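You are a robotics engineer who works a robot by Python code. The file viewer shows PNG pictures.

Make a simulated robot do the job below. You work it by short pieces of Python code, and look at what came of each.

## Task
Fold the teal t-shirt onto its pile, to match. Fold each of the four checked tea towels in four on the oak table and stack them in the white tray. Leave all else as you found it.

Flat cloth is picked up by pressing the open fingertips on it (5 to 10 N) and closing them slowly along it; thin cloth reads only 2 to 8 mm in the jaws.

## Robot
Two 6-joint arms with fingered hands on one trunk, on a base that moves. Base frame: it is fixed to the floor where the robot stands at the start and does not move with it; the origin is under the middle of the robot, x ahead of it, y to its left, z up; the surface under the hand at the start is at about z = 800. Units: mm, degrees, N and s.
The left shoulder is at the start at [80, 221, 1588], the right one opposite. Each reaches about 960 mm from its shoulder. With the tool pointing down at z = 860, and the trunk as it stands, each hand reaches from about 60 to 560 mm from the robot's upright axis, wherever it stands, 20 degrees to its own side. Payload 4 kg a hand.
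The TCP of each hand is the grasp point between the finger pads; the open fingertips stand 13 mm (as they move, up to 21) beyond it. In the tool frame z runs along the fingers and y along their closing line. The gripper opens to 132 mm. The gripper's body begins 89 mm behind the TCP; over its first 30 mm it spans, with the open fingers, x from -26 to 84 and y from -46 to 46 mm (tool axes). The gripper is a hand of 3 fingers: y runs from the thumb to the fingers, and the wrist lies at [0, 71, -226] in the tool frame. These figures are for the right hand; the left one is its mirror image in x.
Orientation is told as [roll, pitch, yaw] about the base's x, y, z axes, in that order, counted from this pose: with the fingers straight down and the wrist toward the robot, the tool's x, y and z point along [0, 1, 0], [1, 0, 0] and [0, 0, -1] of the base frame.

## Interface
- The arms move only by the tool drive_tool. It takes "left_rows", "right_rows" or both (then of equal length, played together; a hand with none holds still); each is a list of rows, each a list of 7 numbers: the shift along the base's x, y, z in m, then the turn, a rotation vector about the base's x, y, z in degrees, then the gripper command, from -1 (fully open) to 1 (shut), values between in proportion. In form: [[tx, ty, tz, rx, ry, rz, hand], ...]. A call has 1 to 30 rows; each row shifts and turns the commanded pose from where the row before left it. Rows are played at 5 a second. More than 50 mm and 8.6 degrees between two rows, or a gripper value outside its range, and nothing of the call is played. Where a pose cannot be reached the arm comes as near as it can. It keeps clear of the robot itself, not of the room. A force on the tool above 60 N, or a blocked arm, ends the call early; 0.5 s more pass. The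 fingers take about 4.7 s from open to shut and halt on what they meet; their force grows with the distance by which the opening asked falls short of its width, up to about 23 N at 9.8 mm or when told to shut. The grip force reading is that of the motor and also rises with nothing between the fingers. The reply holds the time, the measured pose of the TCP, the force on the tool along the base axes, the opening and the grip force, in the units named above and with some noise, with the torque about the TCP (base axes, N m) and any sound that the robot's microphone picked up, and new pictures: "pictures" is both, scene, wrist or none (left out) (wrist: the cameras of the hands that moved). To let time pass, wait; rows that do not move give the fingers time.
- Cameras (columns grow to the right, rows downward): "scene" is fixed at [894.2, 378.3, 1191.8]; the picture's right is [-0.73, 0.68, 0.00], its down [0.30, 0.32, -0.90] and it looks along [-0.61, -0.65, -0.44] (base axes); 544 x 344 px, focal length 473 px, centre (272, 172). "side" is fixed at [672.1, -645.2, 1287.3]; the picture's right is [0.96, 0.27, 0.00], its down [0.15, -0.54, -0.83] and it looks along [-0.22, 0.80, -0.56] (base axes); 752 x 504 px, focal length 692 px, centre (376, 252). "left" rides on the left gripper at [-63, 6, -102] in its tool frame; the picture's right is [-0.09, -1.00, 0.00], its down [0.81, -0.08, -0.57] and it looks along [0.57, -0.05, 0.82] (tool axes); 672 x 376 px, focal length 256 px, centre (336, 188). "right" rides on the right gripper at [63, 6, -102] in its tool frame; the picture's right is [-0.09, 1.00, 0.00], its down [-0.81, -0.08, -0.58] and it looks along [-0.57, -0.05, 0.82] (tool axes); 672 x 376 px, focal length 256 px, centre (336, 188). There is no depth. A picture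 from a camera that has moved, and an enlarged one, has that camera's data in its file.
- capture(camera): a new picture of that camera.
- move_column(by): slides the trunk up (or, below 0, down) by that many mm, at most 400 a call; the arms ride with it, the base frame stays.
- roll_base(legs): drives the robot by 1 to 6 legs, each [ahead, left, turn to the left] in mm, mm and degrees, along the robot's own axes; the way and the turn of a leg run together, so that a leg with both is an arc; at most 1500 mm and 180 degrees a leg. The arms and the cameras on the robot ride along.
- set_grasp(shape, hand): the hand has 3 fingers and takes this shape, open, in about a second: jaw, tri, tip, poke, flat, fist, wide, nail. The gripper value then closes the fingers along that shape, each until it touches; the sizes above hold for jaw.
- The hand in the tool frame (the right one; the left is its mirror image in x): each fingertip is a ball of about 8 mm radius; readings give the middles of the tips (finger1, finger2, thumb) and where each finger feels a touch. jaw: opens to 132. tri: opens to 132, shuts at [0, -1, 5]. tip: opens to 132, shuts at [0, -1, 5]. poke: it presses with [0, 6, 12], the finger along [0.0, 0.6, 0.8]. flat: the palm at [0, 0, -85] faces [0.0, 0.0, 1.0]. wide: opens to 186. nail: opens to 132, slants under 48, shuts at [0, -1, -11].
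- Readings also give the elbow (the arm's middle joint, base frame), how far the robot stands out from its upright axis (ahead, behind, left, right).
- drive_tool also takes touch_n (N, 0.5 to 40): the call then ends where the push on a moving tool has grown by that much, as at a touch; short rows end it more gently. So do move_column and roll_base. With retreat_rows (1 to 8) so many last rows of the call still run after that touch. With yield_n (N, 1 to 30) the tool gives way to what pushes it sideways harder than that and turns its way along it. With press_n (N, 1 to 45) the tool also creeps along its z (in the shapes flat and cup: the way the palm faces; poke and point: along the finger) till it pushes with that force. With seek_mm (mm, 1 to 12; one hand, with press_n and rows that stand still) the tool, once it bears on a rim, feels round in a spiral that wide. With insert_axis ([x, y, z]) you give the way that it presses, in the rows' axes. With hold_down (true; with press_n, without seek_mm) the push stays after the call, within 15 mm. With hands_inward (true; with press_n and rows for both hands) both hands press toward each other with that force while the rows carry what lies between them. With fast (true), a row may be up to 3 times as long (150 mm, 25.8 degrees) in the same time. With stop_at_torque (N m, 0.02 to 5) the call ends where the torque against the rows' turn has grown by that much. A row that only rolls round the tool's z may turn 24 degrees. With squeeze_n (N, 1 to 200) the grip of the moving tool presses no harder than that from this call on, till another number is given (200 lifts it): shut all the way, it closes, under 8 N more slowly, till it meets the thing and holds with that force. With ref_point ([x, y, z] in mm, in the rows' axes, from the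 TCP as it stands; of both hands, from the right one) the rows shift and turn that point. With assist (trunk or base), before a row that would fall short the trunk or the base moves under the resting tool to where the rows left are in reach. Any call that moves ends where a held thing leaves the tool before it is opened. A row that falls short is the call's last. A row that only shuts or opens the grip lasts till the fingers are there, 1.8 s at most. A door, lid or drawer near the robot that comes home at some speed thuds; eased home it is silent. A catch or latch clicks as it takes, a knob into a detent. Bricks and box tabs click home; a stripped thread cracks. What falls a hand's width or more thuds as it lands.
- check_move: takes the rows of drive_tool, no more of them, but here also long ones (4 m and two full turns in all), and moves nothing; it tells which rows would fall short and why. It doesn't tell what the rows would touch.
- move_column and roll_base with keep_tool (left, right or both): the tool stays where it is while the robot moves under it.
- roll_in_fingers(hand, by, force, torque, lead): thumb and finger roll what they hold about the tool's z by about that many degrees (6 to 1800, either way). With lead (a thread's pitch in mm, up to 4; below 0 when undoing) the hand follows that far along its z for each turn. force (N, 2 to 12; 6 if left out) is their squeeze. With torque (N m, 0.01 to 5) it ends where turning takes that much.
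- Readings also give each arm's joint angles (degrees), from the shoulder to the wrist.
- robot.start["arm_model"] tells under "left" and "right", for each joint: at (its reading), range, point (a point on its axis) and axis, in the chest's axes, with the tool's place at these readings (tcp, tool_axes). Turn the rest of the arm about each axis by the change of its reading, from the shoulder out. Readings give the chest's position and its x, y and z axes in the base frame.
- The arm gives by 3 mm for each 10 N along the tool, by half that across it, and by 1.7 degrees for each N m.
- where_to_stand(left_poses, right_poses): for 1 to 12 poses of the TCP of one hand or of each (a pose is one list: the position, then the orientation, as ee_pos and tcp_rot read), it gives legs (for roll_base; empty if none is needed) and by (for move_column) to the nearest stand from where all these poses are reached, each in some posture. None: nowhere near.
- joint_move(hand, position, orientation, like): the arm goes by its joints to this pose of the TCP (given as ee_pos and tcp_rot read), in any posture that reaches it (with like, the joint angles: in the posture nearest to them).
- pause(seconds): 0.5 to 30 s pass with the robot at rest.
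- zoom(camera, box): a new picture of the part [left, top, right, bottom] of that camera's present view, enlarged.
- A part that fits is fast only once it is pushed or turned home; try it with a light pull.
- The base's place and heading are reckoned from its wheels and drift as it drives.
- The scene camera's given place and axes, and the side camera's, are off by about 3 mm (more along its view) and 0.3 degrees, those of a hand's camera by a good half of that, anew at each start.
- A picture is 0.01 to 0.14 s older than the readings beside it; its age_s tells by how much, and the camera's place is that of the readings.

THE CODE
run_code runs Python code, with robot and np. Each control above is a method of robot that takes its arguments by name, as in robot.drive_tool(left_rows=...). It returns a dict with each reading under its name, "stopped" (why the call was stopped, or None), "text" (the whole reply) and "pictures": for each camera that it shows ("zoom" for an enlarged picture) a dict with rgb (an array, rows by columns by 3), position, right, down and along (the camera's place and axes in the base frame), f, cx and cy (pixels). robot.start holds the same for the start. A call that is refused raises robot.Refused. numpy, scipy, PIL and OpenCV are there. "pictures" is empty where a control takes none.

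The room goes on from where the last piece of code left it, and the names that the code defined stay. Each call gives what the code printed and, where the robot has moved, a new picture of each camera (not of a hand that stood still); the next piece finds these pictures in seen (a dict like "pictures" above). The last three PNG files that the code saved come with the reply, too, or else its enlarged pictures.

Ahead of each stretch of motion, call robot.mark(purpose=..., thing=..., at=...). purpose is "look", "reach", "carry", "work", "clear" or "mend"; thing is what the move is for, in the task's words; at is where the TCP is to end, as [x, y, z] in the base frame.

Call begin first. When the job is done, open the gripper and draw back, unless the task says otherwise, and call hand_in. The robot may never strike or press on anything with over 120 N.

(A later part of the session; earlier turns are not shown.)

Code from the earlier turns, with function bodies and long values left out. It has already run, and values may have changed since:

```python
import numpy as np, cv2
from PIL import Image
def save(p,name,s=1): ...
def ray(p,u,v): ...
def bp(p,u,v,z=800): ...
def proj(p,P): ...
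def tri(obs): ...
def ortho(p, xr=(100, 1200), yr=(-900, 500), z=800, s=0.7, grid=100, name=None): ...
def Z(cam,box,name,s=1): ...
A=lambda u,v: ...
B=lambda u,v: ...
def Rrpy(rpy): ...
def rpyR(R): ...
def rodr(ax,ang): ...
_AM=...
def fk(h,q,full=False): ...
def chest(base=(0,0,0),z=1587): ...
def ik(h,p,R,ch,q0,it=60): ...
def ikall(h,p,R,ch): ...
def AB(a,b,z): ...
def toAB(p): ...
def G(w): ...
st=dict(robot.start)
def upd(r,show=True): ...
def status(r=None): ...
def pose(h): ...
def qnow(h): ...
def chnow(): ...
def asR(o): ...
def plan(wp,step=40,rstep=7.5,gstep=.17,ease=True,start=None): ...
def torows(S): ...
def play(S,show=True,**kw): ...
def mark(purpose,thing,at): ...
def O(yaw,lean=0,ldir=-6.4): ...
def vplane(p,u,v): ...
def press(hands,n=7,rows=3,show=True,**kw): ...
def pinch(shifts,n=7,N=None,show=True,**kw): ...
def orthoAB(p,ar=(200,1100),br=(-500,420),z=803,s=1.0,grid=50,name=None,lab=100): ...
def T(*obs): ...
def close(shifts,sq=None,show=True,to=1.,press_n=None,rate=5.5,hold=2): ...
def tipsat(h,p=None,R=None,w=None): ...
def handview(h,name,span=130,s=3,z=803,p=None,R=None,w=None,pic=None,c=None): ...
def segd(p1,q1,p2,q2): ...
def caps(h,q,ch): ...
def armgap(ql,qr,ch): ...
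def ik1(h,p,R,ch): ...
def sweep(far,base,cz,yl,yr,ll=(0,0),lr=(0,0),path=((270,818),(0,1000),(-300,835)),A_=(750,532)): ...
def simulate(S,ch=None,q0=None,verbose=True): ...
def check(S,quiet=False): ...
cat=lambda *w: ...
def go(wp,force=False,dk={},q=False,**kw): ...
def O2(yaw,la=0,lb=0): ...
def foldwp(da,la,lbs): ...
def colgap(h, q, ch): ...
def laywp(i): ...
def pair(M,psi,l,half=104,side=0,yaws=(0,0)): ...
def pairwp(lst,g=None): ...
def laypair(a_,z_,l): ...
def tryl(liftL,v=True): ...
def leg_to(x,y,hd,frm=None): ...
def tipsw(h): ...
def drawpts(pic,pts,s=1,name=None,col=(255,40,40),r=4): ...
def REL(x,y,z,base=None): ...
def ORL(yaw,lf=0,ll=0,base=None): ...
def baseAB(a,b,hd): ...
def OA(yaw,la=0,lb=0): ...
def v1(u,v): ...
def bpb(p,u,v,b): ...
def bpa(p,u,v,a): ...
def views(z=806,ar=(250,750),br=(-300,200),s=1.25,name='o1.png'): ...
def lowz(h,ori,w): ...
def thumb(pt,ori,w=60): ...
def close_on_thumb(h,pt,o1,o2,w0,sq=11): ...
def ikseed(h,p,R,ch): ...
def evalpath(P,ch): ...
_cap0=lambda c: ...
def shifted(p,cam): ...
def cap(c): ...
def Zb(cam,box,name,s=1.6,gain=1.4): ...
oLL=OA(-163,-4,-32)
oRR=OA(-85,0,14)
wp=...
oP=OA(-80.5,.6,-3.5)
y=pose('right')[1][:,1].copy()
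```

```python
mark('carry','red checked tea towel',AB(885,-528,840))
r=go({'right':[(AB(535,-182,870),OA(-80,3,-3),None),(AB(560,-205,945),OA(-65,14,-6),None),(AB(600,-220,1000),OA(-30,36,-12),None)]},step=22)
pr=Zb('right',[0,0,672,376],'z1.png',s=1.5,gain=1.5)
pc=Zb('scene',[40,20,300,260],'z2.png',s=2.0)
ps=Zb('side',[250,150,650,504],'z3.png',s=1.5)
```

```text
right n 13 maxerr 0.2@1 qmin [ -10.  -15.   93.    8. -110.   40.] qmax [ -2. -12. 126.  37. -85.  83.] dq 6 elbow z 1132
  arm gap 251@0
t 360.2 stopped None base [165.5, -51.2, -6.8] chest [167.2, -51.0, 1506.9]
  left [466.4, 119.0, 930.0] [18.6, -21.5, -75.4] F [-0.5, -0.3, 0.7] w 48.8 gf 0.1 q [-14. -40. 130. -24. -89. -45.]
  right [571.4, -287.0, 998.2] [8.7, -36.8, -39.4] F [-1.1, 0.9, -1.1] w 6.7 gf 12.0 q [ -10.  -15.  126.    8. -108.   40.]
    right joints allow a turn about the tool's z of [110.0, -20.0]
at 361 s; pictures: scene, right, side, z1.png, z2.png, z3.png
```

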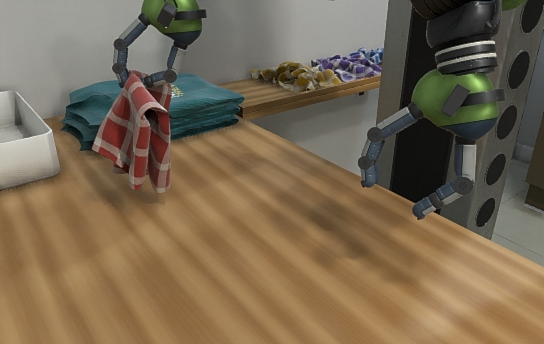

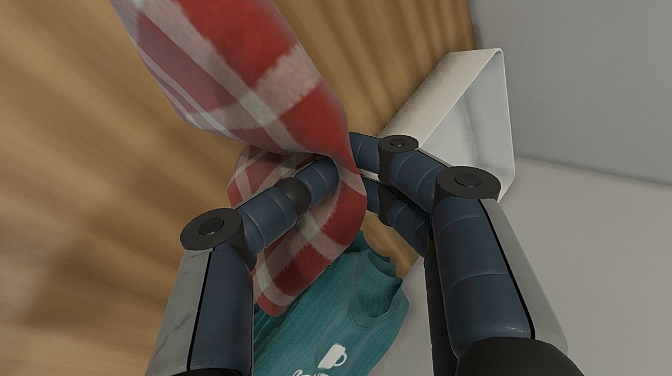

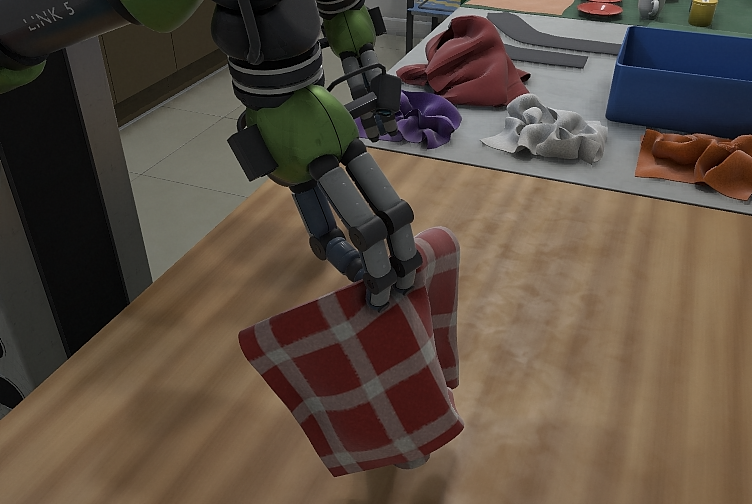

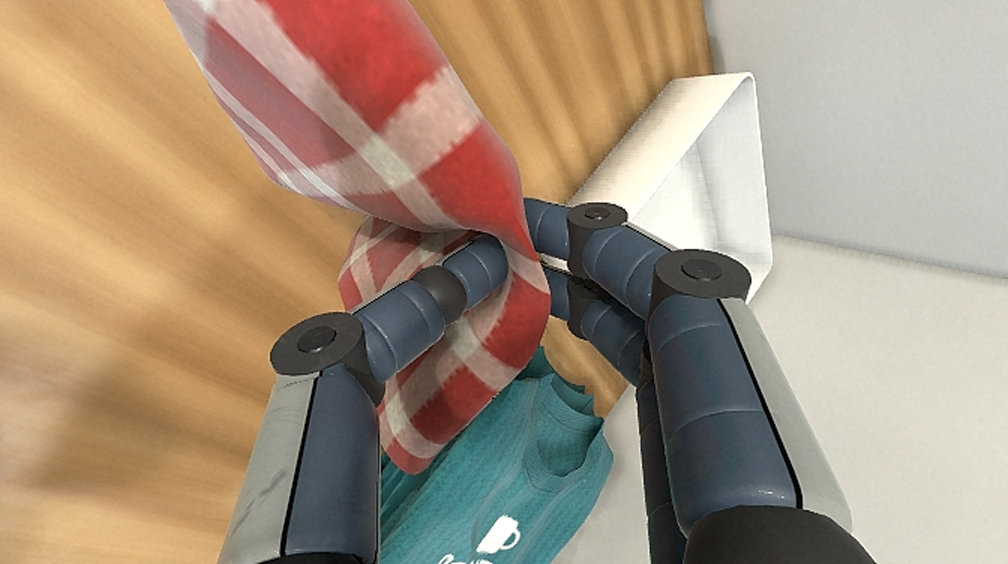

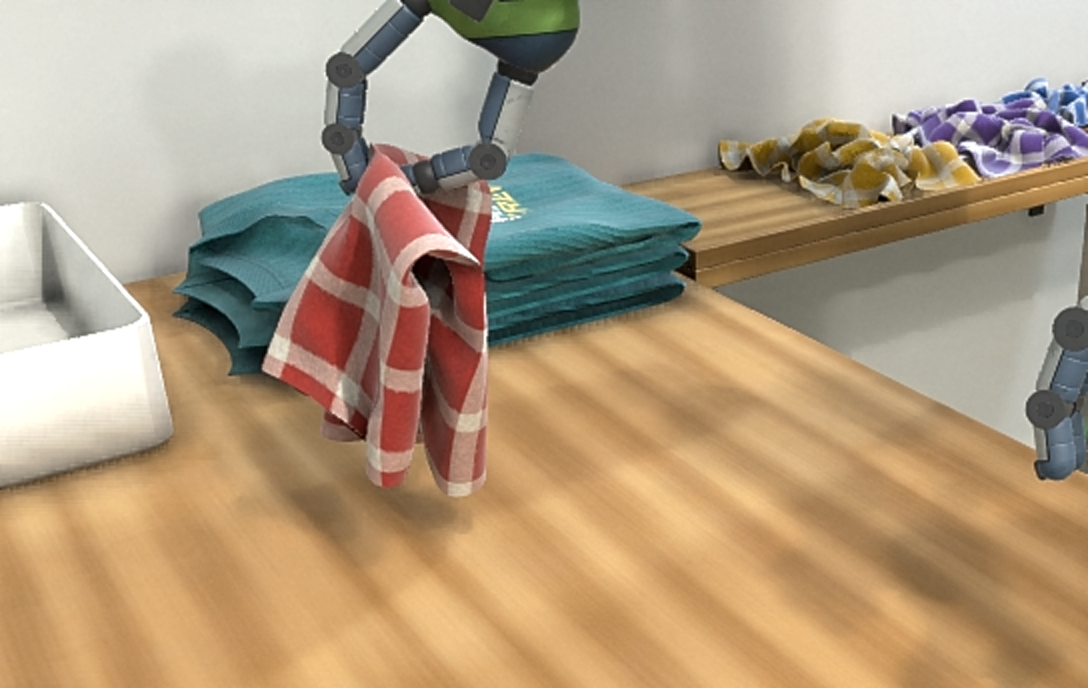

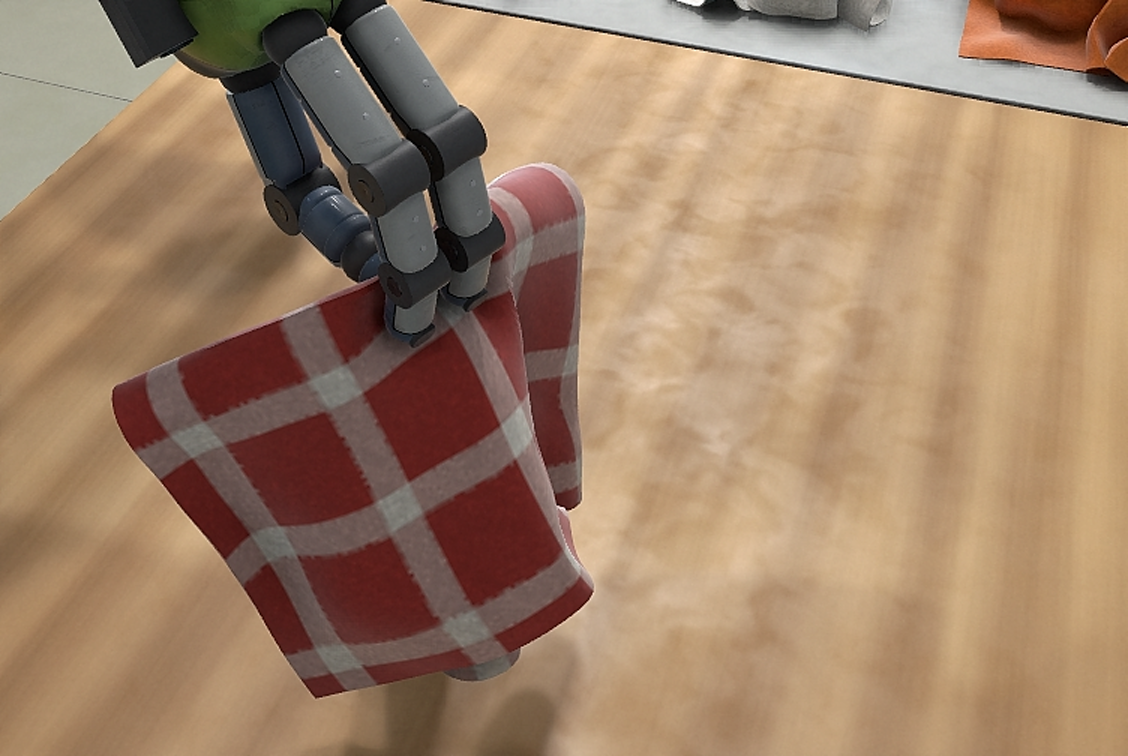

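```python
a=orthoAB(cap('right'),z=890,ar=(600,1100),br=(-780,-280),s=1.2); b=orthoAB(cap('scene'),z=890,ar=(600,1100),br=(-780,-280),s=1.2)
Image.fromarray(np.hstack([a,b])).save('o1.png')
print(st['stands out'])
for bs in [(225,-115,-18),(230,-150,-15),(200,-140,-15),(230,-200,-6.4)]:
  for z in (1507,1460):
    ch=chest(baseAB(*bs),z); out=[]
    for p,o in [(AB(760,-525,1050),OA(0,52,0)),(AB(790,-525,950),OA(0,45,0)),(AB(900,-525,835),OA(0,33,0)),(AB(900,-525,930),OA(0,40,0))]:
        q=ikseed('right',p,asR(o),ch); out.append(None if q is None else (int(q[2]),int(q[4])))
    print(bs,z,out)
```

```text
[460.0, 290.0, 330.0, 300.0]
(225, -115, -18) 1507 [(107, -103), (86, -93), None, (50, -84)]
(225, -115, -18) 1460 [(112, -110), (93, -101), None, (60, -93)]
(230, -150, -15) 1507 [(112, -103), (92, -94), None, (60, -88)]
(230, -150, -15) 1460 [(117, -111), (98, -102), (38, -82), (68, -96)]
(200, -140, -15) 1507 [(107, -102), (85, -93), None, (48, -83)]
(200, -140, -15) 1460 [(112, -110), (92, -100), None, (58, -92)]
(230, -200, -6.4) 1507 [(120, -104), (100, -95), (41, -79), (72, -92)]
(230, -200, -6.4) 1460 [(125, -112), (106, -103), (56, -89), (80, -100)]
at 361 s; pictures: o1.png
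```

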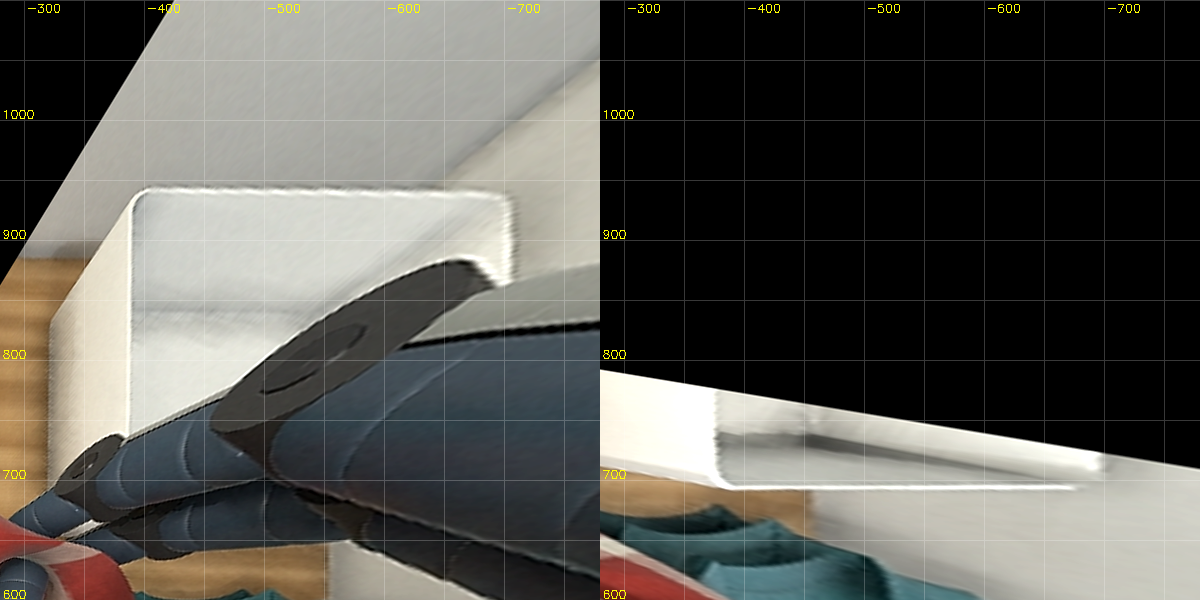

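```python
mark('carry','red checked tea towel',AB(865,-540,838))
r=go({'right':[(AB(650,-290,1050),OA(-10,50,-5),None),(AB(708,-372,1075),OA(0,54,0),None)]},step=30,q=True)
upd(robot.roll_base(legs=[leg_to(*baseAB(230,-200,-6.4))]))
print(toAB(pose('right')[0]),st['robot x, y, heading'])
pr=Zb('right',[0,0,672,376],'z1.png',s=1.5,gain=1.3)
pc=Zb('scene',[0,0,200,200],'z2.png',s=2.0,gain=1.1)
```

```text
t 363.6 stopped None base [165.5, -51.2, -6.8] chest [167.5, -51.3, 1506.9]
  left [466.6, 118.8, 929.9] [18.6, -21.4, -75.4] F [-0.3, -0.1, 1.0] w 48.8 gf 0.0 q [-14. -40. 130. -24. -89. -45.]
  right [662.9, -448.7, 1074.5] [0.5, -54.1, -6.8] F [-0.7, 1.6, -0.5] w 6.7 gf 12.8 q [  20.   -2.  122.    5. -106.  -19.]
    right joints allow a turn about the tool's z of [190.0, -140.0]
t 365.7 stopped None base [207.5, -227.2, -6.6] chest [210.1, -231.4, 1506.9]
  left [508.0, -58.9, 930.5] [18.3, -21.1, -74.6] F [0.1, -0.1, 1.2] w 48.8 gf 0.1 q [-14. -40. 130. -24. -90. -44.]
  right [707.1, -625.7, 1073.6] [0.2, -54.1, -5.8] F [-0.4, 1.6, 0.0] w 6.7 gf 12.7 q [  20.   -2.  122.    5. -106.  -19.]
[ 772.4 -543.  1073.6] [207.5, -227.2, -6.6]
at 366 s; pictures: scene, right, left, side, z1.png, z2.png
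```

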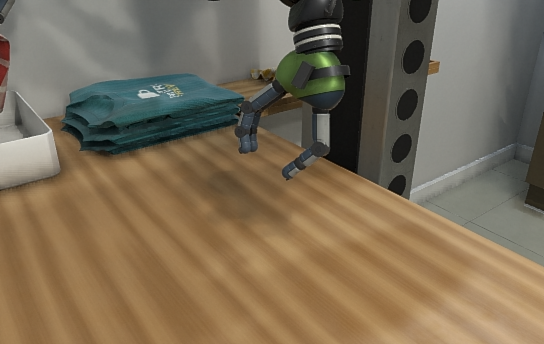

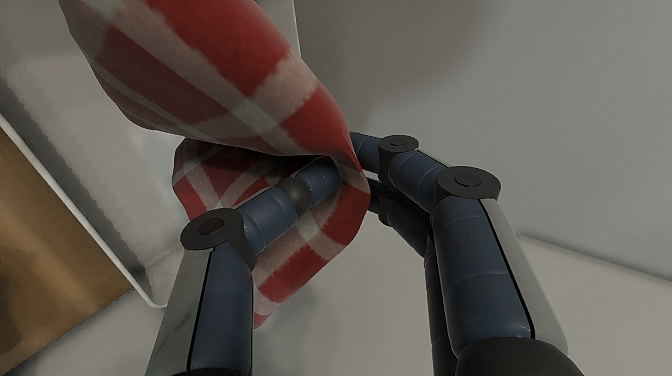

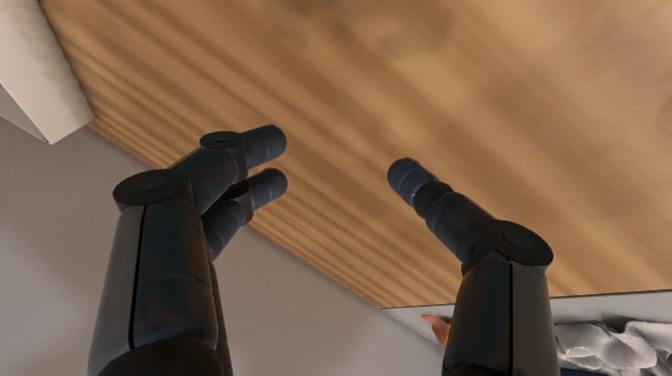

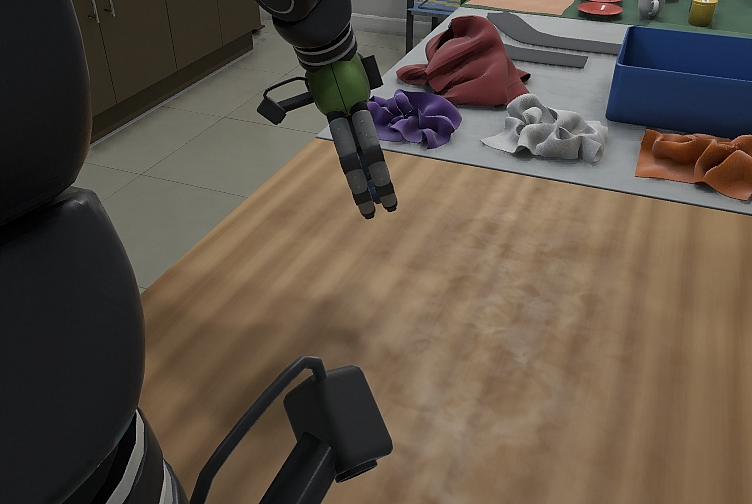

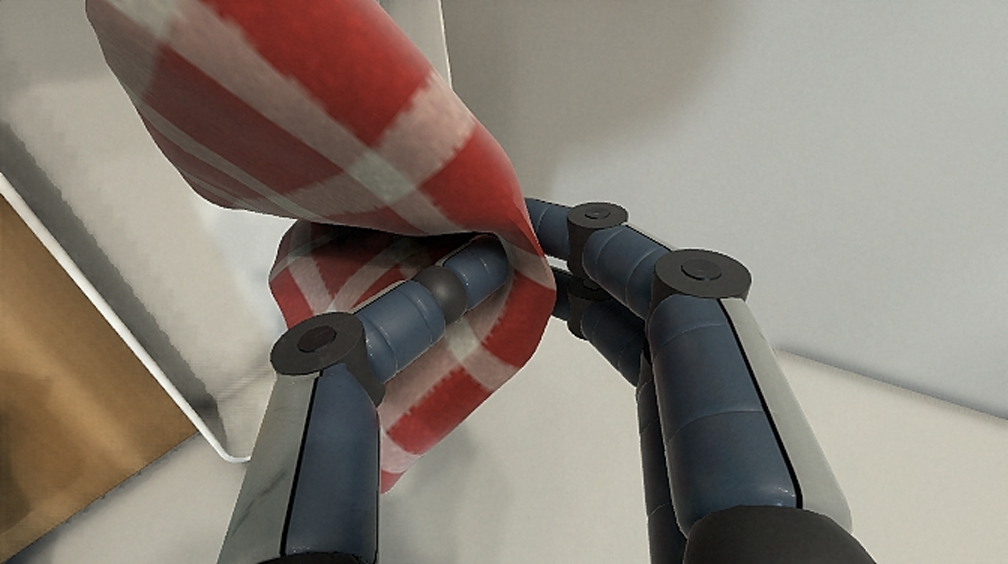

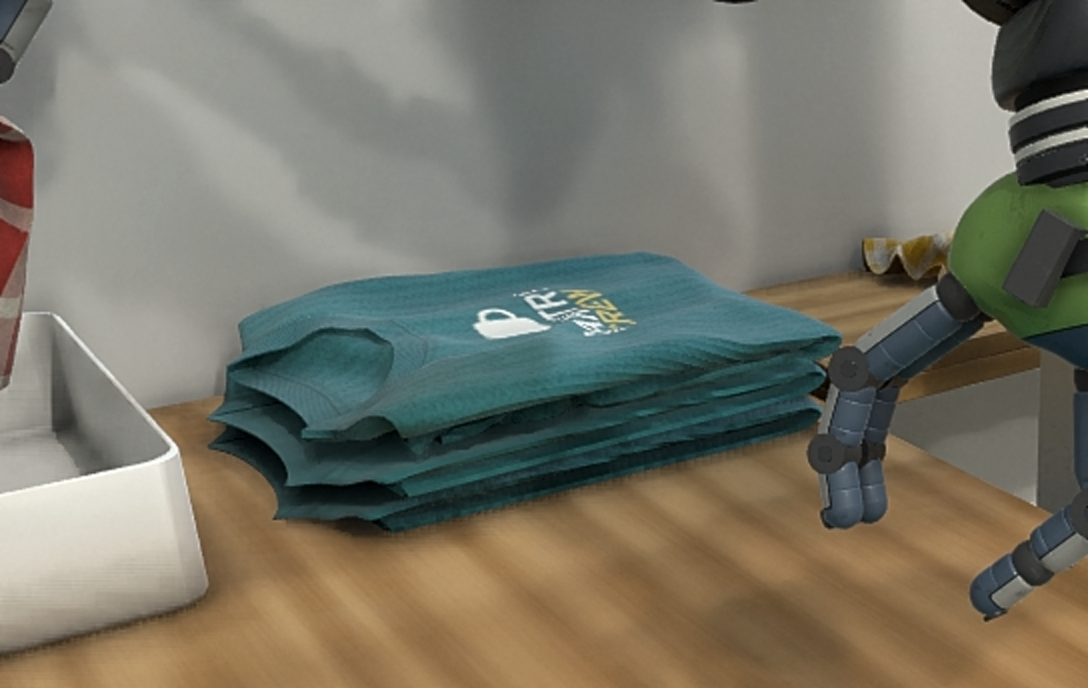

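```python
print([toAB(bp(pr,*p,890)).round() for p in [(2,177),(228,458),(440,2),(450,85)]])
r=go({'right':[(AB(768,-543,975),OA(0,48,0),None),(AB(785,-543,935),OA(0,44,0),None),(AB(835,-543,885),OA(0,39,0),None),(AB(868,-543,850),OA(0,34,0),None)]},step=18)
pr=Zb('right',[0,0,672,376],'z1.png',s=1.6,gain=1.4)
```

```text
[array([ 693., -515.,  890.]), array([ 688., -704.,  890.]), array([ 953., -467.,  890.]), array([ 951., -523.,  890.])]
right n 16 maxerr 0.1@1 qmin [  13.   -4.   59.   -1. -106.  -19.] qmax [ 20.  22. 121.   5. -86. -13.] dq 7 elbow z 1130
  arm gap 274@6
t 371.9 stopped None base [207.4, -227.1, -6.6] chest [210.1, -229.0, 1506.9]
  left [507.5, -57.2, 930.3] [18.3, -21.2, -74.6] F [0.3, -0.5, 0.9] w 48.8 gf 0.1 q [-14. -40. 130. -24. -90. -44.]
  right [801.4, -633.9, 851.3] [0.1, -34.3, -6.4] F [-1.1, 1.0, 0.4] w 6.7 gf 12.9 q [ 13.  20.  61.  -1. -87. -13.]
    right joints allow a turn about the tool's z of [190.0, -150.0]
at 372 s; pictures: scene, right, side, z1.png
```

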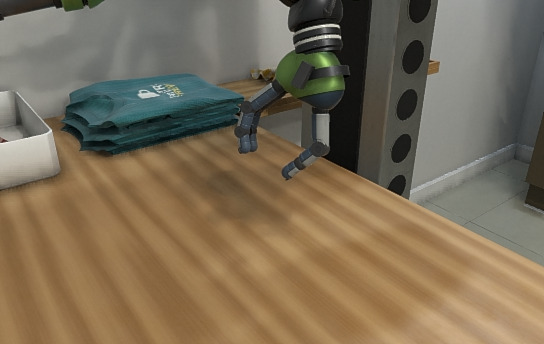

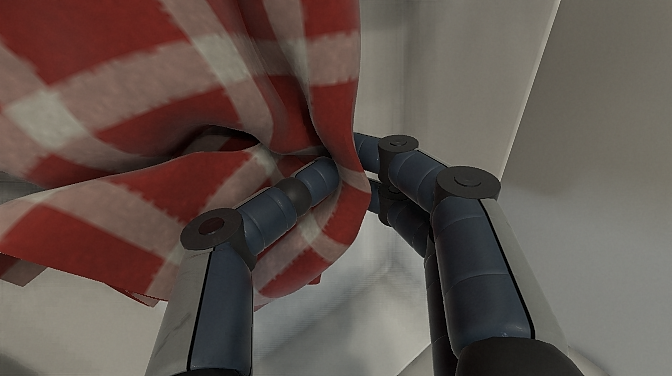

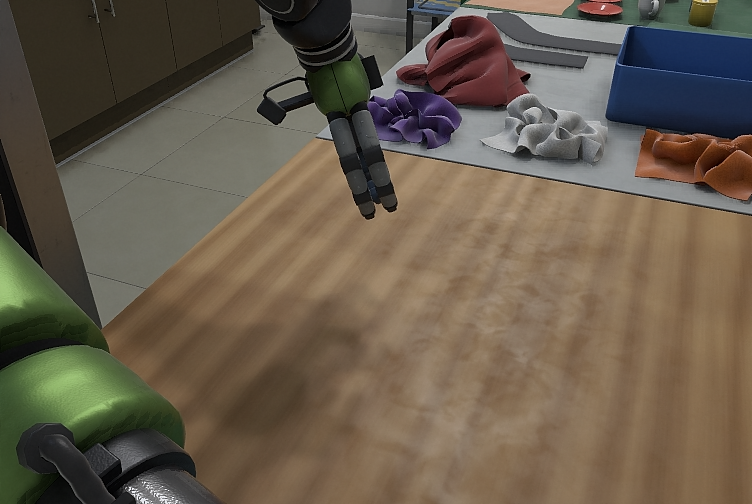

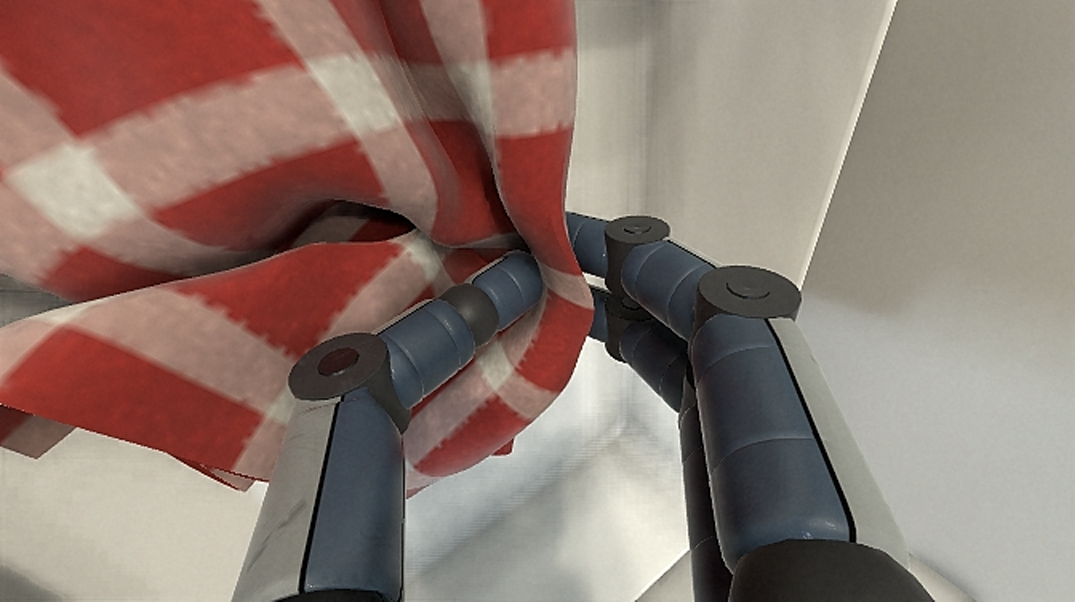

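```python
mark('mend','red checked tea towel',AB(820,-430,965))
r=go({'left':[(AB(650,-230,985),OA(-60,34,-18),None),(AB(820,-425,965),OA(-55,32,-26),G(44))]},step=40)
pl=Zb('left',[0,0,672,376],'z3.png',s=1.8,gain=1.4)
```

```text
left n 15 maxerr 0.1@2 qmin [ -45.  -39.   58.  -24. -110.  -44.] qmax [-14.  33. 130. -10. -89.  -8.] dq 11 elbow z 1130
  arm gap 23@15
t 375.8 stopped None base [207.4, -227.0, -6.6] chest [212.3, -231.0, 1506.9]
  left [767.7, -514.7, 964.4] [13.5, -39.4, -66.3] F [0.0, -1.1, 1.7] w 44.1 gf 0.0 q [-43.  32.  60. -10. -90.  -8.]
  right [801.9, -634.8, 850.7] [0.1, -34.3, -6.4] F [-0.9, 0.9, 0.5] w 6.7 gf 13.2 q [ 13.  20.  61.  -1. -87. -13.]
    left joints allow a turn about the tool's z of [160.0, -180.0]
at 376 s; pictures: scene, left, side, z3.png
```

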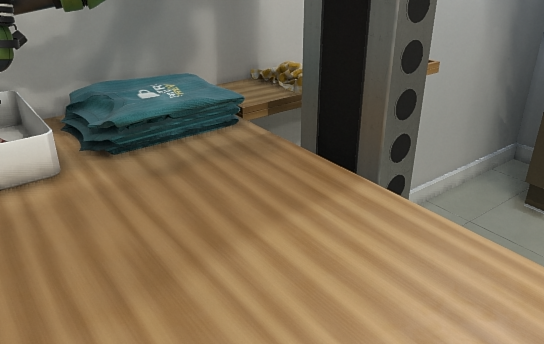

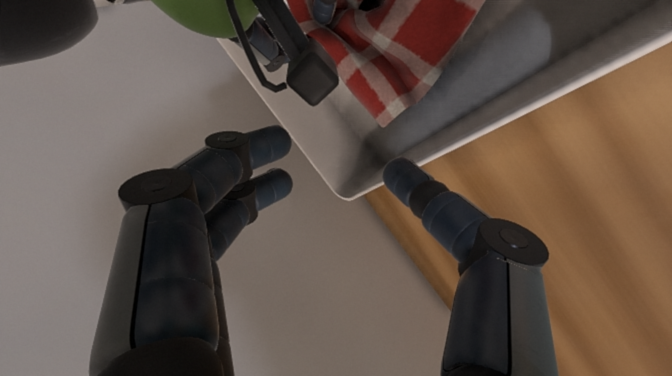

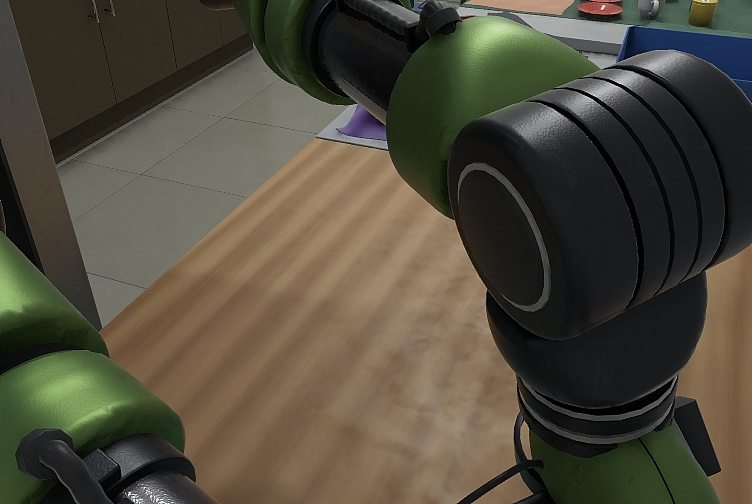

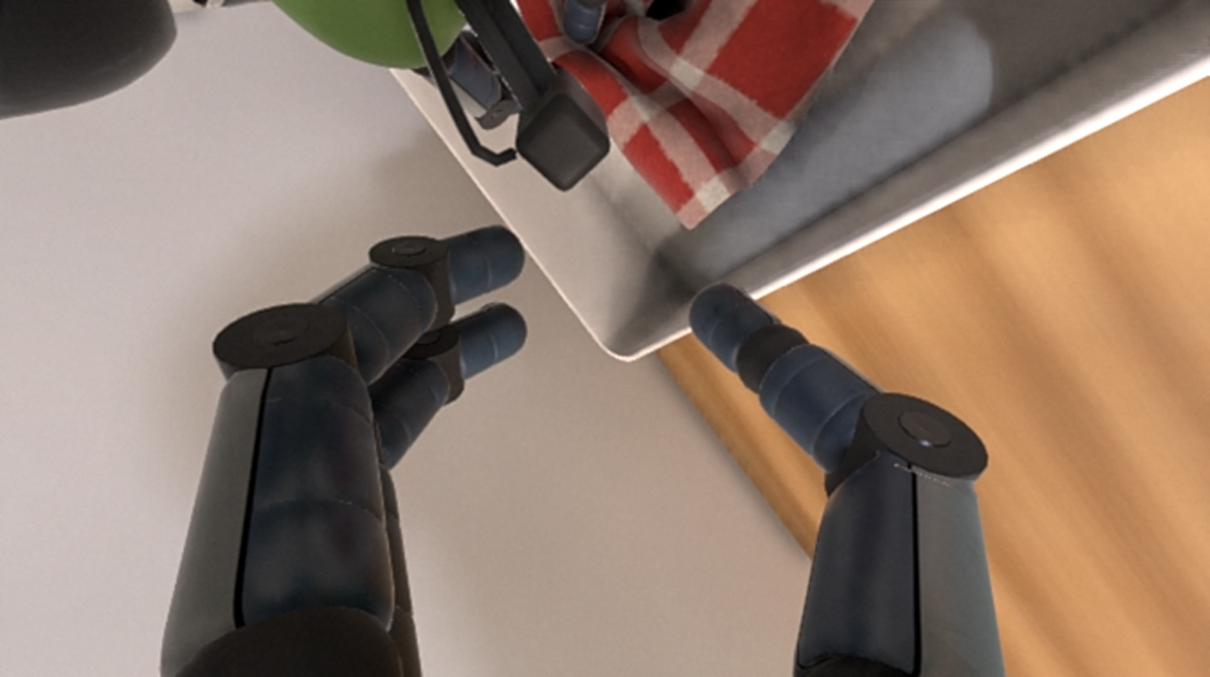

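```python
mark('mend','red checked tea towel',AB(690,-215,835))
wp={'left':[(AB(770,-350,985),OA(-70,30,-22),None),(AB(700,-220,1000),OA(-95,26,-18),None),(AB(650,-90,990),OA(-120,22,-14),None),(AB(625,-10,960),OA(-140,16,-10),None),(AB(630,10,930),OA(-160,10,-8),G(48)),(AB(650,15,915),OA(-170,8,-6),None),(AB(665,10,905),OA(-175,6,-5),None)],
    'right':[(AB(825,-543,900),OA(0,40,0),None),(AB(780,-540,975),OA(0,48,0),None),(AB(765,-520,1075),OA(0,54,0),None),(AB(670,-330,1070),OA(0,54,0),None),(AB(590,-225,975),OA(0,48,0),None),(AB(630,-220,905),OA(0,40,0),None),(AB(695,-220,836),OA(0,30,0),None)]}
S=plan(wp,step=36,rstep=8); simulate(S); check(S)
print(_AM['left']['lo'],_AM['left']['hi'],_AM['right']['lo'],_AM['right']['hi'])
```

```text
left n 27 maxerr 5.0@27 qmin [ -43.  -28.   59.  -38. -104. -172.] qmax [  3.  32. 127.   1. -46.  -8.] dq 10 elbow z 1130
right n 27 maxerr 0.1@0 qmin [ -52.  -20.   60.   -8. -106.  -18.] qmax [ 18.  21. 136.   5. -86.  50.] dq 10 elbow z 1130
  arm gap 22@0
left hand would fall short: row 26 (row 26: joint 6 at its end (1 is at the shoulder); short by 4.0 mm and 2.0 degrees; no clear posture reaches the last pose from here; it does with the base 71.0 mm ahead and 71.0 to the left; it does with the tool turned by [0.0, -15.0, 1.0] degrees about the base axes; with assist the robot looks for a place from which the rows are in reach)
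[-107.  -66.    2. -164. -115. -172.] [107. 124. 147. 164. 115. 172.] [-107.  -66.    2. -164. -115. -172.] [107. 124. 147. 164. 115. 172.]
at 376 s; pictures: scene, side
```

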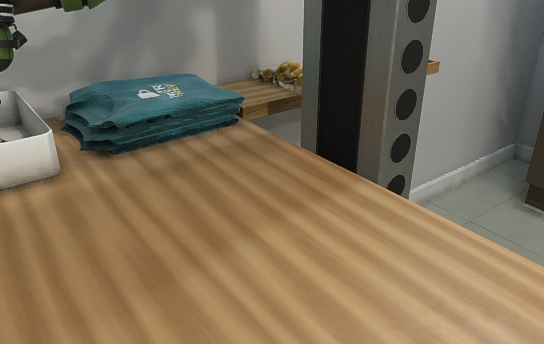

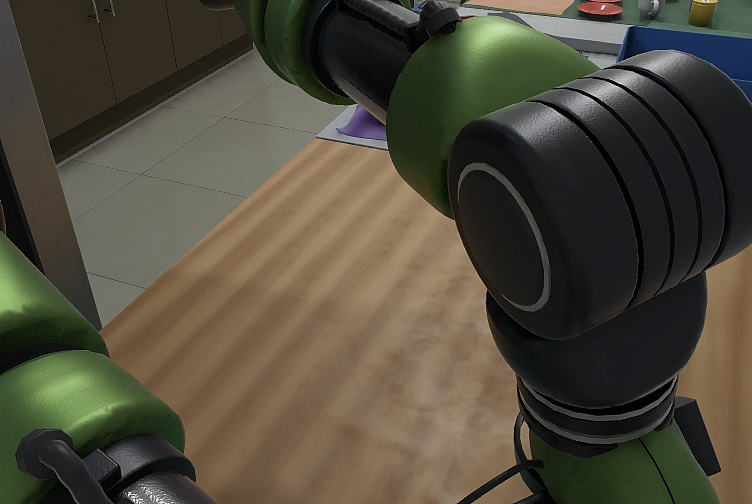

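```python
def trypath(P,ch,seeds):
    Q={}
    for h,l in P.items():
        q=np.array(seeds[h],float); Q[h]=[]
        for p,o in l:
            q,e=ik(h,p,asR(o),ch,q,80); Q[h].append((q,e))
    for i in range(len(Q['left'])):
        ql,el=Q['left'][i]; qr,er=Q['right'][i]
        print('  ',ql.round(),'%.0f'%el,'|',qr.round(),'%.0f'%er,'gap %.0f'%armgap(ql,qr,ch),'col %.0f'%min(colgap('left',ql,ch),colgap('right',qr,ch)))
def two(a,b,z,la,yl=-172,yr=168,half=80,sp=4): return ((AB(a,b+half,z),OA(yl,la,-sp)),(AB(a,b-half,z),OA(yr,la,sp)))
def P2(lst): return {'left':[x[0] for x in lst],'right':[x[1] for x in lst]}
seeds={'left':[-20,0,90,0,-50,-150],'right':[-20,0,90,0,-50,150]}
print('pick'); trypath(P2([two(690,-220,817,-3),two(680,-220,980,12),two(700,-300,1060,22),two(720,-400,1060,25)]),chnow(),seeds)
for bs in [(230,-280,-18),(230,-300,-12),(235,-310,-6.4)]:
  for z in (1507,):
    print(bs,z); trypath(P2([two(745,-543,1060,22),two(745,-543,935,20),two(865,-543,835,20),two(865,-543,930,20)]),chest(baseAB(*bs),z),seeds)
```

```text
pick
   [ -25.   -3.   85.  -21.  -51. -137.] 0 | [ -4.  -8.  86.  23. -37. 172.] 84 gap 123 col 99
   [ -31.  -13.  118.  -30.  -62. -135.] 0 | [ -3. -22. 120.  23. -40. 172.] 91 gap 135 col 50
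   [ -44.   -5.  120.  -43.  -70. -128.] 0 | [  6. -23. 132.  20. -44. 172.] 58 gap 90 col 33
   [ -53.    7.  105.  -52.  -72. -118.] 0 | [ 16. -18. 130.  18. -48. 172.] 16 gap 40 col 41
(230, -280, -18) 1507
   [ -46.   13.   99.  -52.  -77. -116.] 0 | [  8.  -2. 117.  17. -55. 172.] 8 gap 31 col 131
   [ -45.   11.   81.  -55.  -66. -101.] 0 | [  7.  -4.  99.  17. -38. 169.] 0 gap 30 col 121
   [-34.  36.  24. -76. -42. -70.] 0 | [  2.  19.  53.  27. -15. 159.] 0 gap 33 col 189
   [ -34.   25.   61.  -55.  -53. -102.] 0 | [  3.  14.  76.  15. -32. 172.] 4 gap 33 col 170
(230, -300, -12) 1507
   [ -49.   13.   98.  -50.  -75. -118.] 0 | [ 14.  -7. 121.  17. -55. 172.] 10 gap 33 col 106
   [ -48.   12.   80.  -54.  -63. -103.] 0 | [ 11.  -8. 103.  16. -38. 171.] 0 gap 29 col 97
   [-38.  42.  12. -84. -38. -62.] 3 | [  7.  14.  61.  20. -16. 166.] 0 gap 32 col 177
   [-40.  55.   2. -76. -47. -71.] 43 | [  8.  10.  82.  15. -33. 172.] 7 gap -8 col 166
(235, -310, -6.4) 1507
   [ -53.   15.   97.  -49.  -73. -119.] 0 | [ 20. -11. 125.  17. -55. 172.] 7 gap 30 col 81
   [ -52.   14.   78.  -54.  -61. -103.] 0 | [ 18. -12. 107.  17. -37. 169.] 0 gap 29 col 71
   [-42.  48.   2. -91. -36. -54.] 13 | [ 13.   9.  67.  19. -18. 167.] 0 gap 34 col 164
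   [-44.  55.   2. -77. -45. -71.] 36 | [ 14.   5.  87.  15. -34. 172.] 7 gap -0 col 155
at 376 s; pictures: none, as the robot has not moved
```

```python
seeds={'left':[-20,0,90,0,-90,10],'right':[-20,0,90,0,-90,-10]}
def two0(a,b,z,la,half=82,sp=8,yw=8): return two(a,b,z,la,yl=-yw,yr=yw,half=half,sp=sp)
print('pick'); trypath(P2([two0(690,-220,817,0),two0(660,-220,817,-2),two0(680,-220,980,35),two0(700,-300,1060,48),two0(720,-400,1060,48)]),chest(st['robot x, y, heading'],1587),seeds)
for bs in [(230,-280,-18),(235,-290,-24),(235,-300,-12)]:
  for z in (1480,1440):
    print(bs,z); trypath(P2([two0(745,-543,1060,52),two0(745,-543,935,42),two0(865,-543,835,34),two0(865,-543,930,38)]),chest(baseAB(*bs),z),seeds)
```

```text
pick
   [-17.  30.  22.  12. -90.   2.] 0 | [-13.  26.  28.   9. -94.  -1.] 0 gap 14 col 197
   [-17.  22.  35.  13. -97.   4.] 0 | [-13.  20.  39.  10. -99.   0.] 0 gap 14 col 182
   [-24.  -9. 104.   4. -98.  16.] 0 | [-19. -11. 106.   4. -99.  10.] 0 gap 12 col 95
   [-39.  -6. 110.  -3. -97.  30.] 0 | [ -4. -17. 121.   2. -95.  -4.] 0 gap 10 col 65
   [-48.   7.  96.  -5. -96.  39.] 0 | [ 16. -12. 117.   5. -97. -23.] 0 gap 10 col 73
(230, -280, -18) 1480
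   [ -43.   13.  105.   -9. -109.   43.] 0 | [  10.    3.  118.    7. -110.  -26.] 0 gap 10 col 141
   [-39.  13.  88.  -0. -97.  42.] 0 | [   8.    4.   99.    3. -101.  -28.] 0 gap 11 col 144
   [-27.  38.  33.   5. -74.  28.] 0 | [  3.  31.  45.   1. -82. -24.] 0 gap 12 col 205
   [-28.  29.  64.   3. -93.  31.] 0 | [  3.  24.  71.   2. -98. -23.] 0 gap 12 col 186
(230, -280, -18) 1440
   [ -43.   16.  109.   -9. -115.   42.] 0 | [  10.    5.  122.    8. -115.  -26.] 5 gap 9 col 145
   [ -39.   14.   93.   -0. -104.   42.] 0 | [   8.    5.  105.    3. -108.  -27.] 0 gap 11 col 145
   [-27.  33.  48.   5. -84.  29.] 0 | [  3.  28.  56.   1. -91. -23.] 0 gap 12 col 196
   [-28.  29.  70.   3. -99.  32.] 0 | [   3.   25.   77.    2. -104.  -23.] 0 gap 11 col 186
(235, -290, -24) 1480
   [ -38.    8.  111.   -9. -111.   43.] 0 | [   1.    5.  115.    7. -110.  -24.] 0 gap 10 col 138
   [-34.   7.  95.  -0. -99.  43.] 0 | [  -1.    6.   96.    3. -101.  -25.] 0 gap 11 col 140
   [-21.  28.  50.   5. -81.  29.] 0 | [ -5.  36.  36.   1. -78. -22.] 0 gap 12 col 192
   [-22.  23.  74.   3. -96.  31.] 0 | [ -5.  27.  66.   2. -96. -22.] 0 gap 11 col 180
(235, -290, -24) 1440
   [ -38.   10.  115.  -10. -115.   42.] 6 | [   1.    7.  119.    7. -115.  -23.] 3 gap 10 col 141
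   [ -34.    8.  100.   -0. -105.   43.] 0 | [  -1.    7.  102.    3. -107.  -25.] 0 gap 11 col 141
   [-21.  26.  61.   5. -89.  29.] 0 | [ -5.  32.  50.   1. -88. -22.] 0 gap 12 col 188
   [ -22.   23.   80.    3. -103.   32.] 0 | [  -5.   27.   73.    2. -102.  -21.] 0 gap 11 col 181
(235, -300, -12) 1480
   [ -47.   14.  104.   -9. -108.   40.] 0 | [  15.   -2.  123.    7. -111.  -26.] 0 gap 10 col 133
   [-43.  14.  87.  -0. -97.  40.] 0 | [  13.   -1.  105.    3. -102.  -27.] 0 gap 11 col 135
   [-32.  41.  26.   5. -71.  26.] 0 | [  8.  24.  57.   1. -87. -23.] 0 gap 12 col 205
   [-33.  31.  61.   3. -92.  30.] 0 | [   8.   19.   79.    2. -100.  -22.] 0 gap 11 col 184
(235, -300, -12) 1440
   [ -47.   16.  108.   -9. -115.   39.] 0 | [  15.    0.  128.    8. -115.  -25.] 7 gap 9 col 139
   [ -43.   14.   92.   -0. -103.   40.] 0 | [  13.    0.  110.    3. -109.  -27.] 0 gap 11 col 138
   [-32.  35.  44.   5. -83.  27.] 0 | [  8.  22.  66.   1. -94. -23.] 0 gap 12 col 194
   [-33.  30.  68.   3. -98.  30.] 0 | [   8.   20.   85.    2. -107.  -22.] 0 gap 11 col 183
at 376 s; pictures: none, as the robot has not moved
```

```python
wp={'left':[(AB(780,-360,985),OA(-48,34,-22),None),(AB(715,-240,1000),OA(-40,38,-18),None),(AB(660,-110,1000),OA(-30,40,-14),None),(AB(630,-10,980),OA(-22,40,-10),None),(AB(625,20,950),OA(-16,36,-8),G(48)),(AB(635,15,925),OA(-12,32,-8),None),(AB(645,0,905),OA(-10,28,-8),None)],
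    'right':[(AB(825,-543,900),OA(0,40,0),None),(AB(780,-540,975),OA(0,48,0),None),(AB(765,-520,1075),OA(0,54,0),None),(AB(660,-330,1070),OA(0,56,0),None),(AB(570,-225,975),OA(0,48,0),None),(AB(605,-215,905),OA(0,40,0),None),(AB(672,-215,834),OA(0,28,0),None)]}
r=go(wp,step=34,rstep=8)
mark('clear','red checked tea towel',AB(680,-290,890))
r=go({'right':[(AB(690,-215,838),OA(0,24,0),G(34)),(AB(695,-250,895),OA(4,24,6),G(48))]},step=20,gstep=.1,q=True)
views(z=812,ar=(450,790),br=(-400,0),s=1.5,name='o1.png')
pc=Zb('scene',[40,130,240,270],'z2.png',s=2.0)
pr=Zb('right',[0,0,672,376],'z1.png',s=1.5,gain=1.4)
```

```text
left n 29 maxerr 0.2@19 qmin [ -43.  -24.   59.  -10. -109.  -21.] qmax [  4.  32. 129.   1. -89.  -3.] dq 10 elbow z 1131
right n 29 maxerr 0.1@0 qmin [ -56.  -22.   60.   -9. -106.  -18.] qmax [ 18.  21. 137.   7. -86.  54.] dq 10 elbow z 1130
  arm gap 22@0
t 382.7 stopped None base [207.4, -227.1, -6.6] chest [210.5, -228.0, 1506.9]
  left [641.2, -69.8, 905.8] [-3.1, -28.8, -15.4] F [-0.2, 0.4, 1.5] w 47.2 gf 0.0 q [   1.  -15.  112.    0. -108.  -12.]
  right [643.9, -288.0, 834.5] [-0.1, -27.9, -6.4] F [-0.6, 1.2, 0.3] w 6.7 gf 13.0 q [-34.   0.  85.   7. -96.  34.]
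    left joints allow a turn about the tool's z of [150.0, -110.0]
    right joints allow a turn about the tool's z of [120.0, -210.0]
t 385.2 stopped None base [207.4, -227.1, -6.6] chest [210.3, -228.3, 1506.9]
  left [641.2, -70.4, 905.3] [-3.1, -28.9, -15.4] F [-0.3, 0.0, 1.2] w 47.2 gf 0.0 q [   1.  -15.  111.    0. -108.  -11.]
  right [663.0, -325.5, 894.1] [4.7, -24.2, -3.3] F [-0.1, 1.1, -0.2] w 48.6 gf 0.0 q [ -24.    1.   95.    9. -109.   20.]
    right joints allow a turn about the tool's z of [140.0, -190.0]
at 385 s; pictures: scene, right, left, side, o1.png, z2.png, z1.png
```

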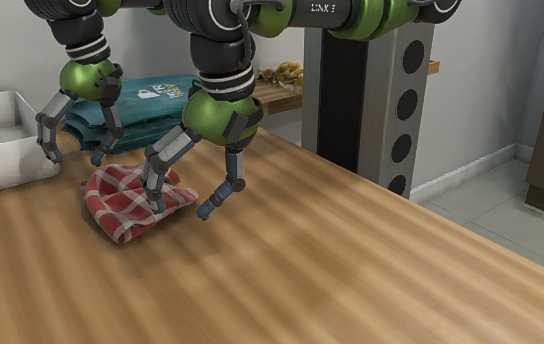

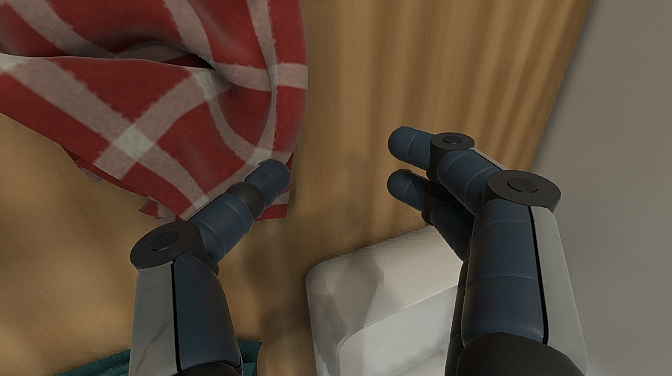

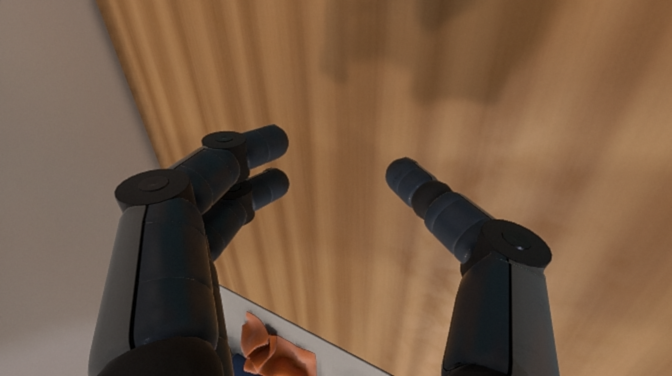

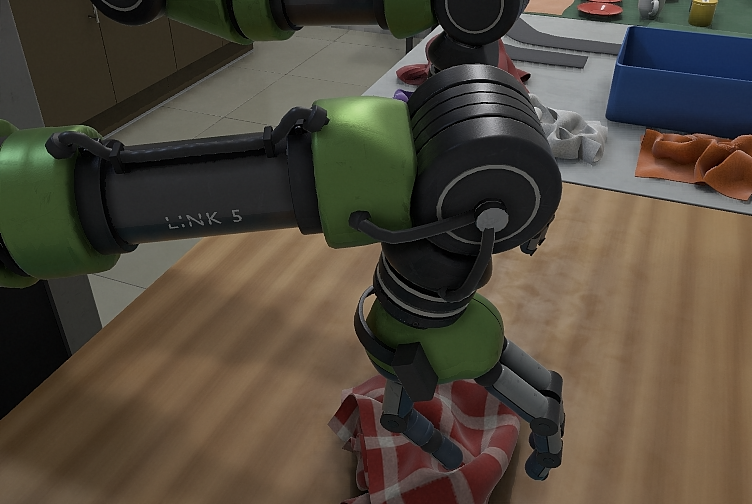

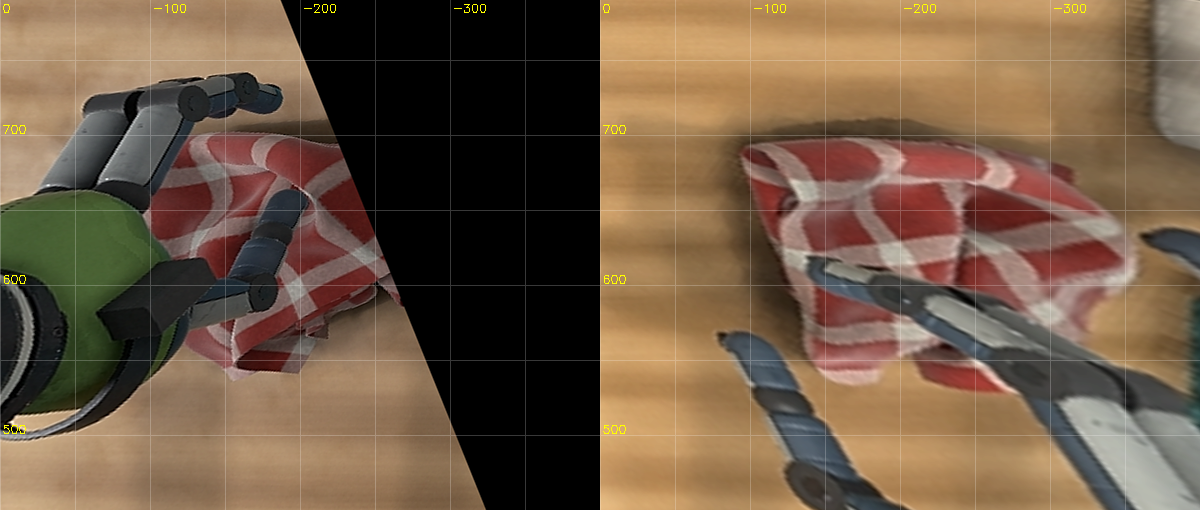

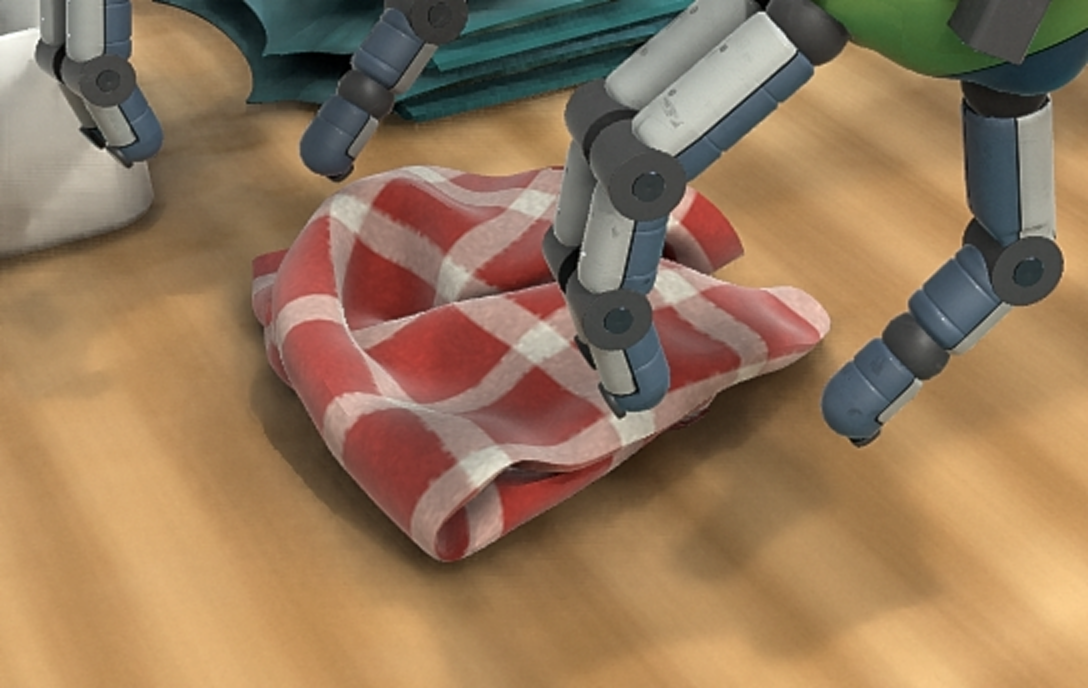

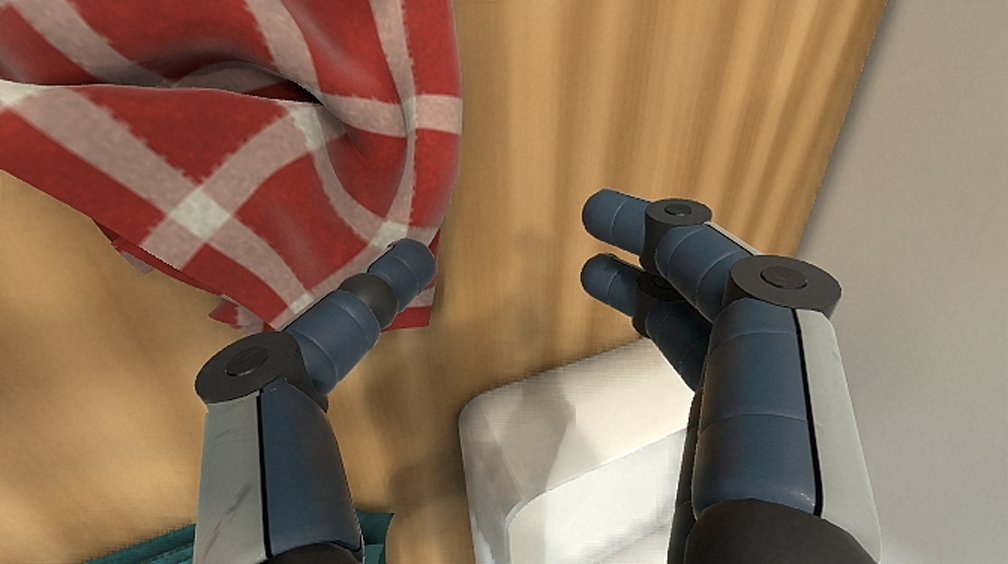

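```python
pr=Zb('right',[20,90,320,260],'z1.png',s=2.0,gain=1.6)
ps=Zb('side',[310,360,540,504],'z3.png',s=1.5)
pc=Zb('scene',[70,150,210,250],'z2.png',s=2.2)
```

```text
at 385 s; pictures: z1.png, z3.png, z2.png
```

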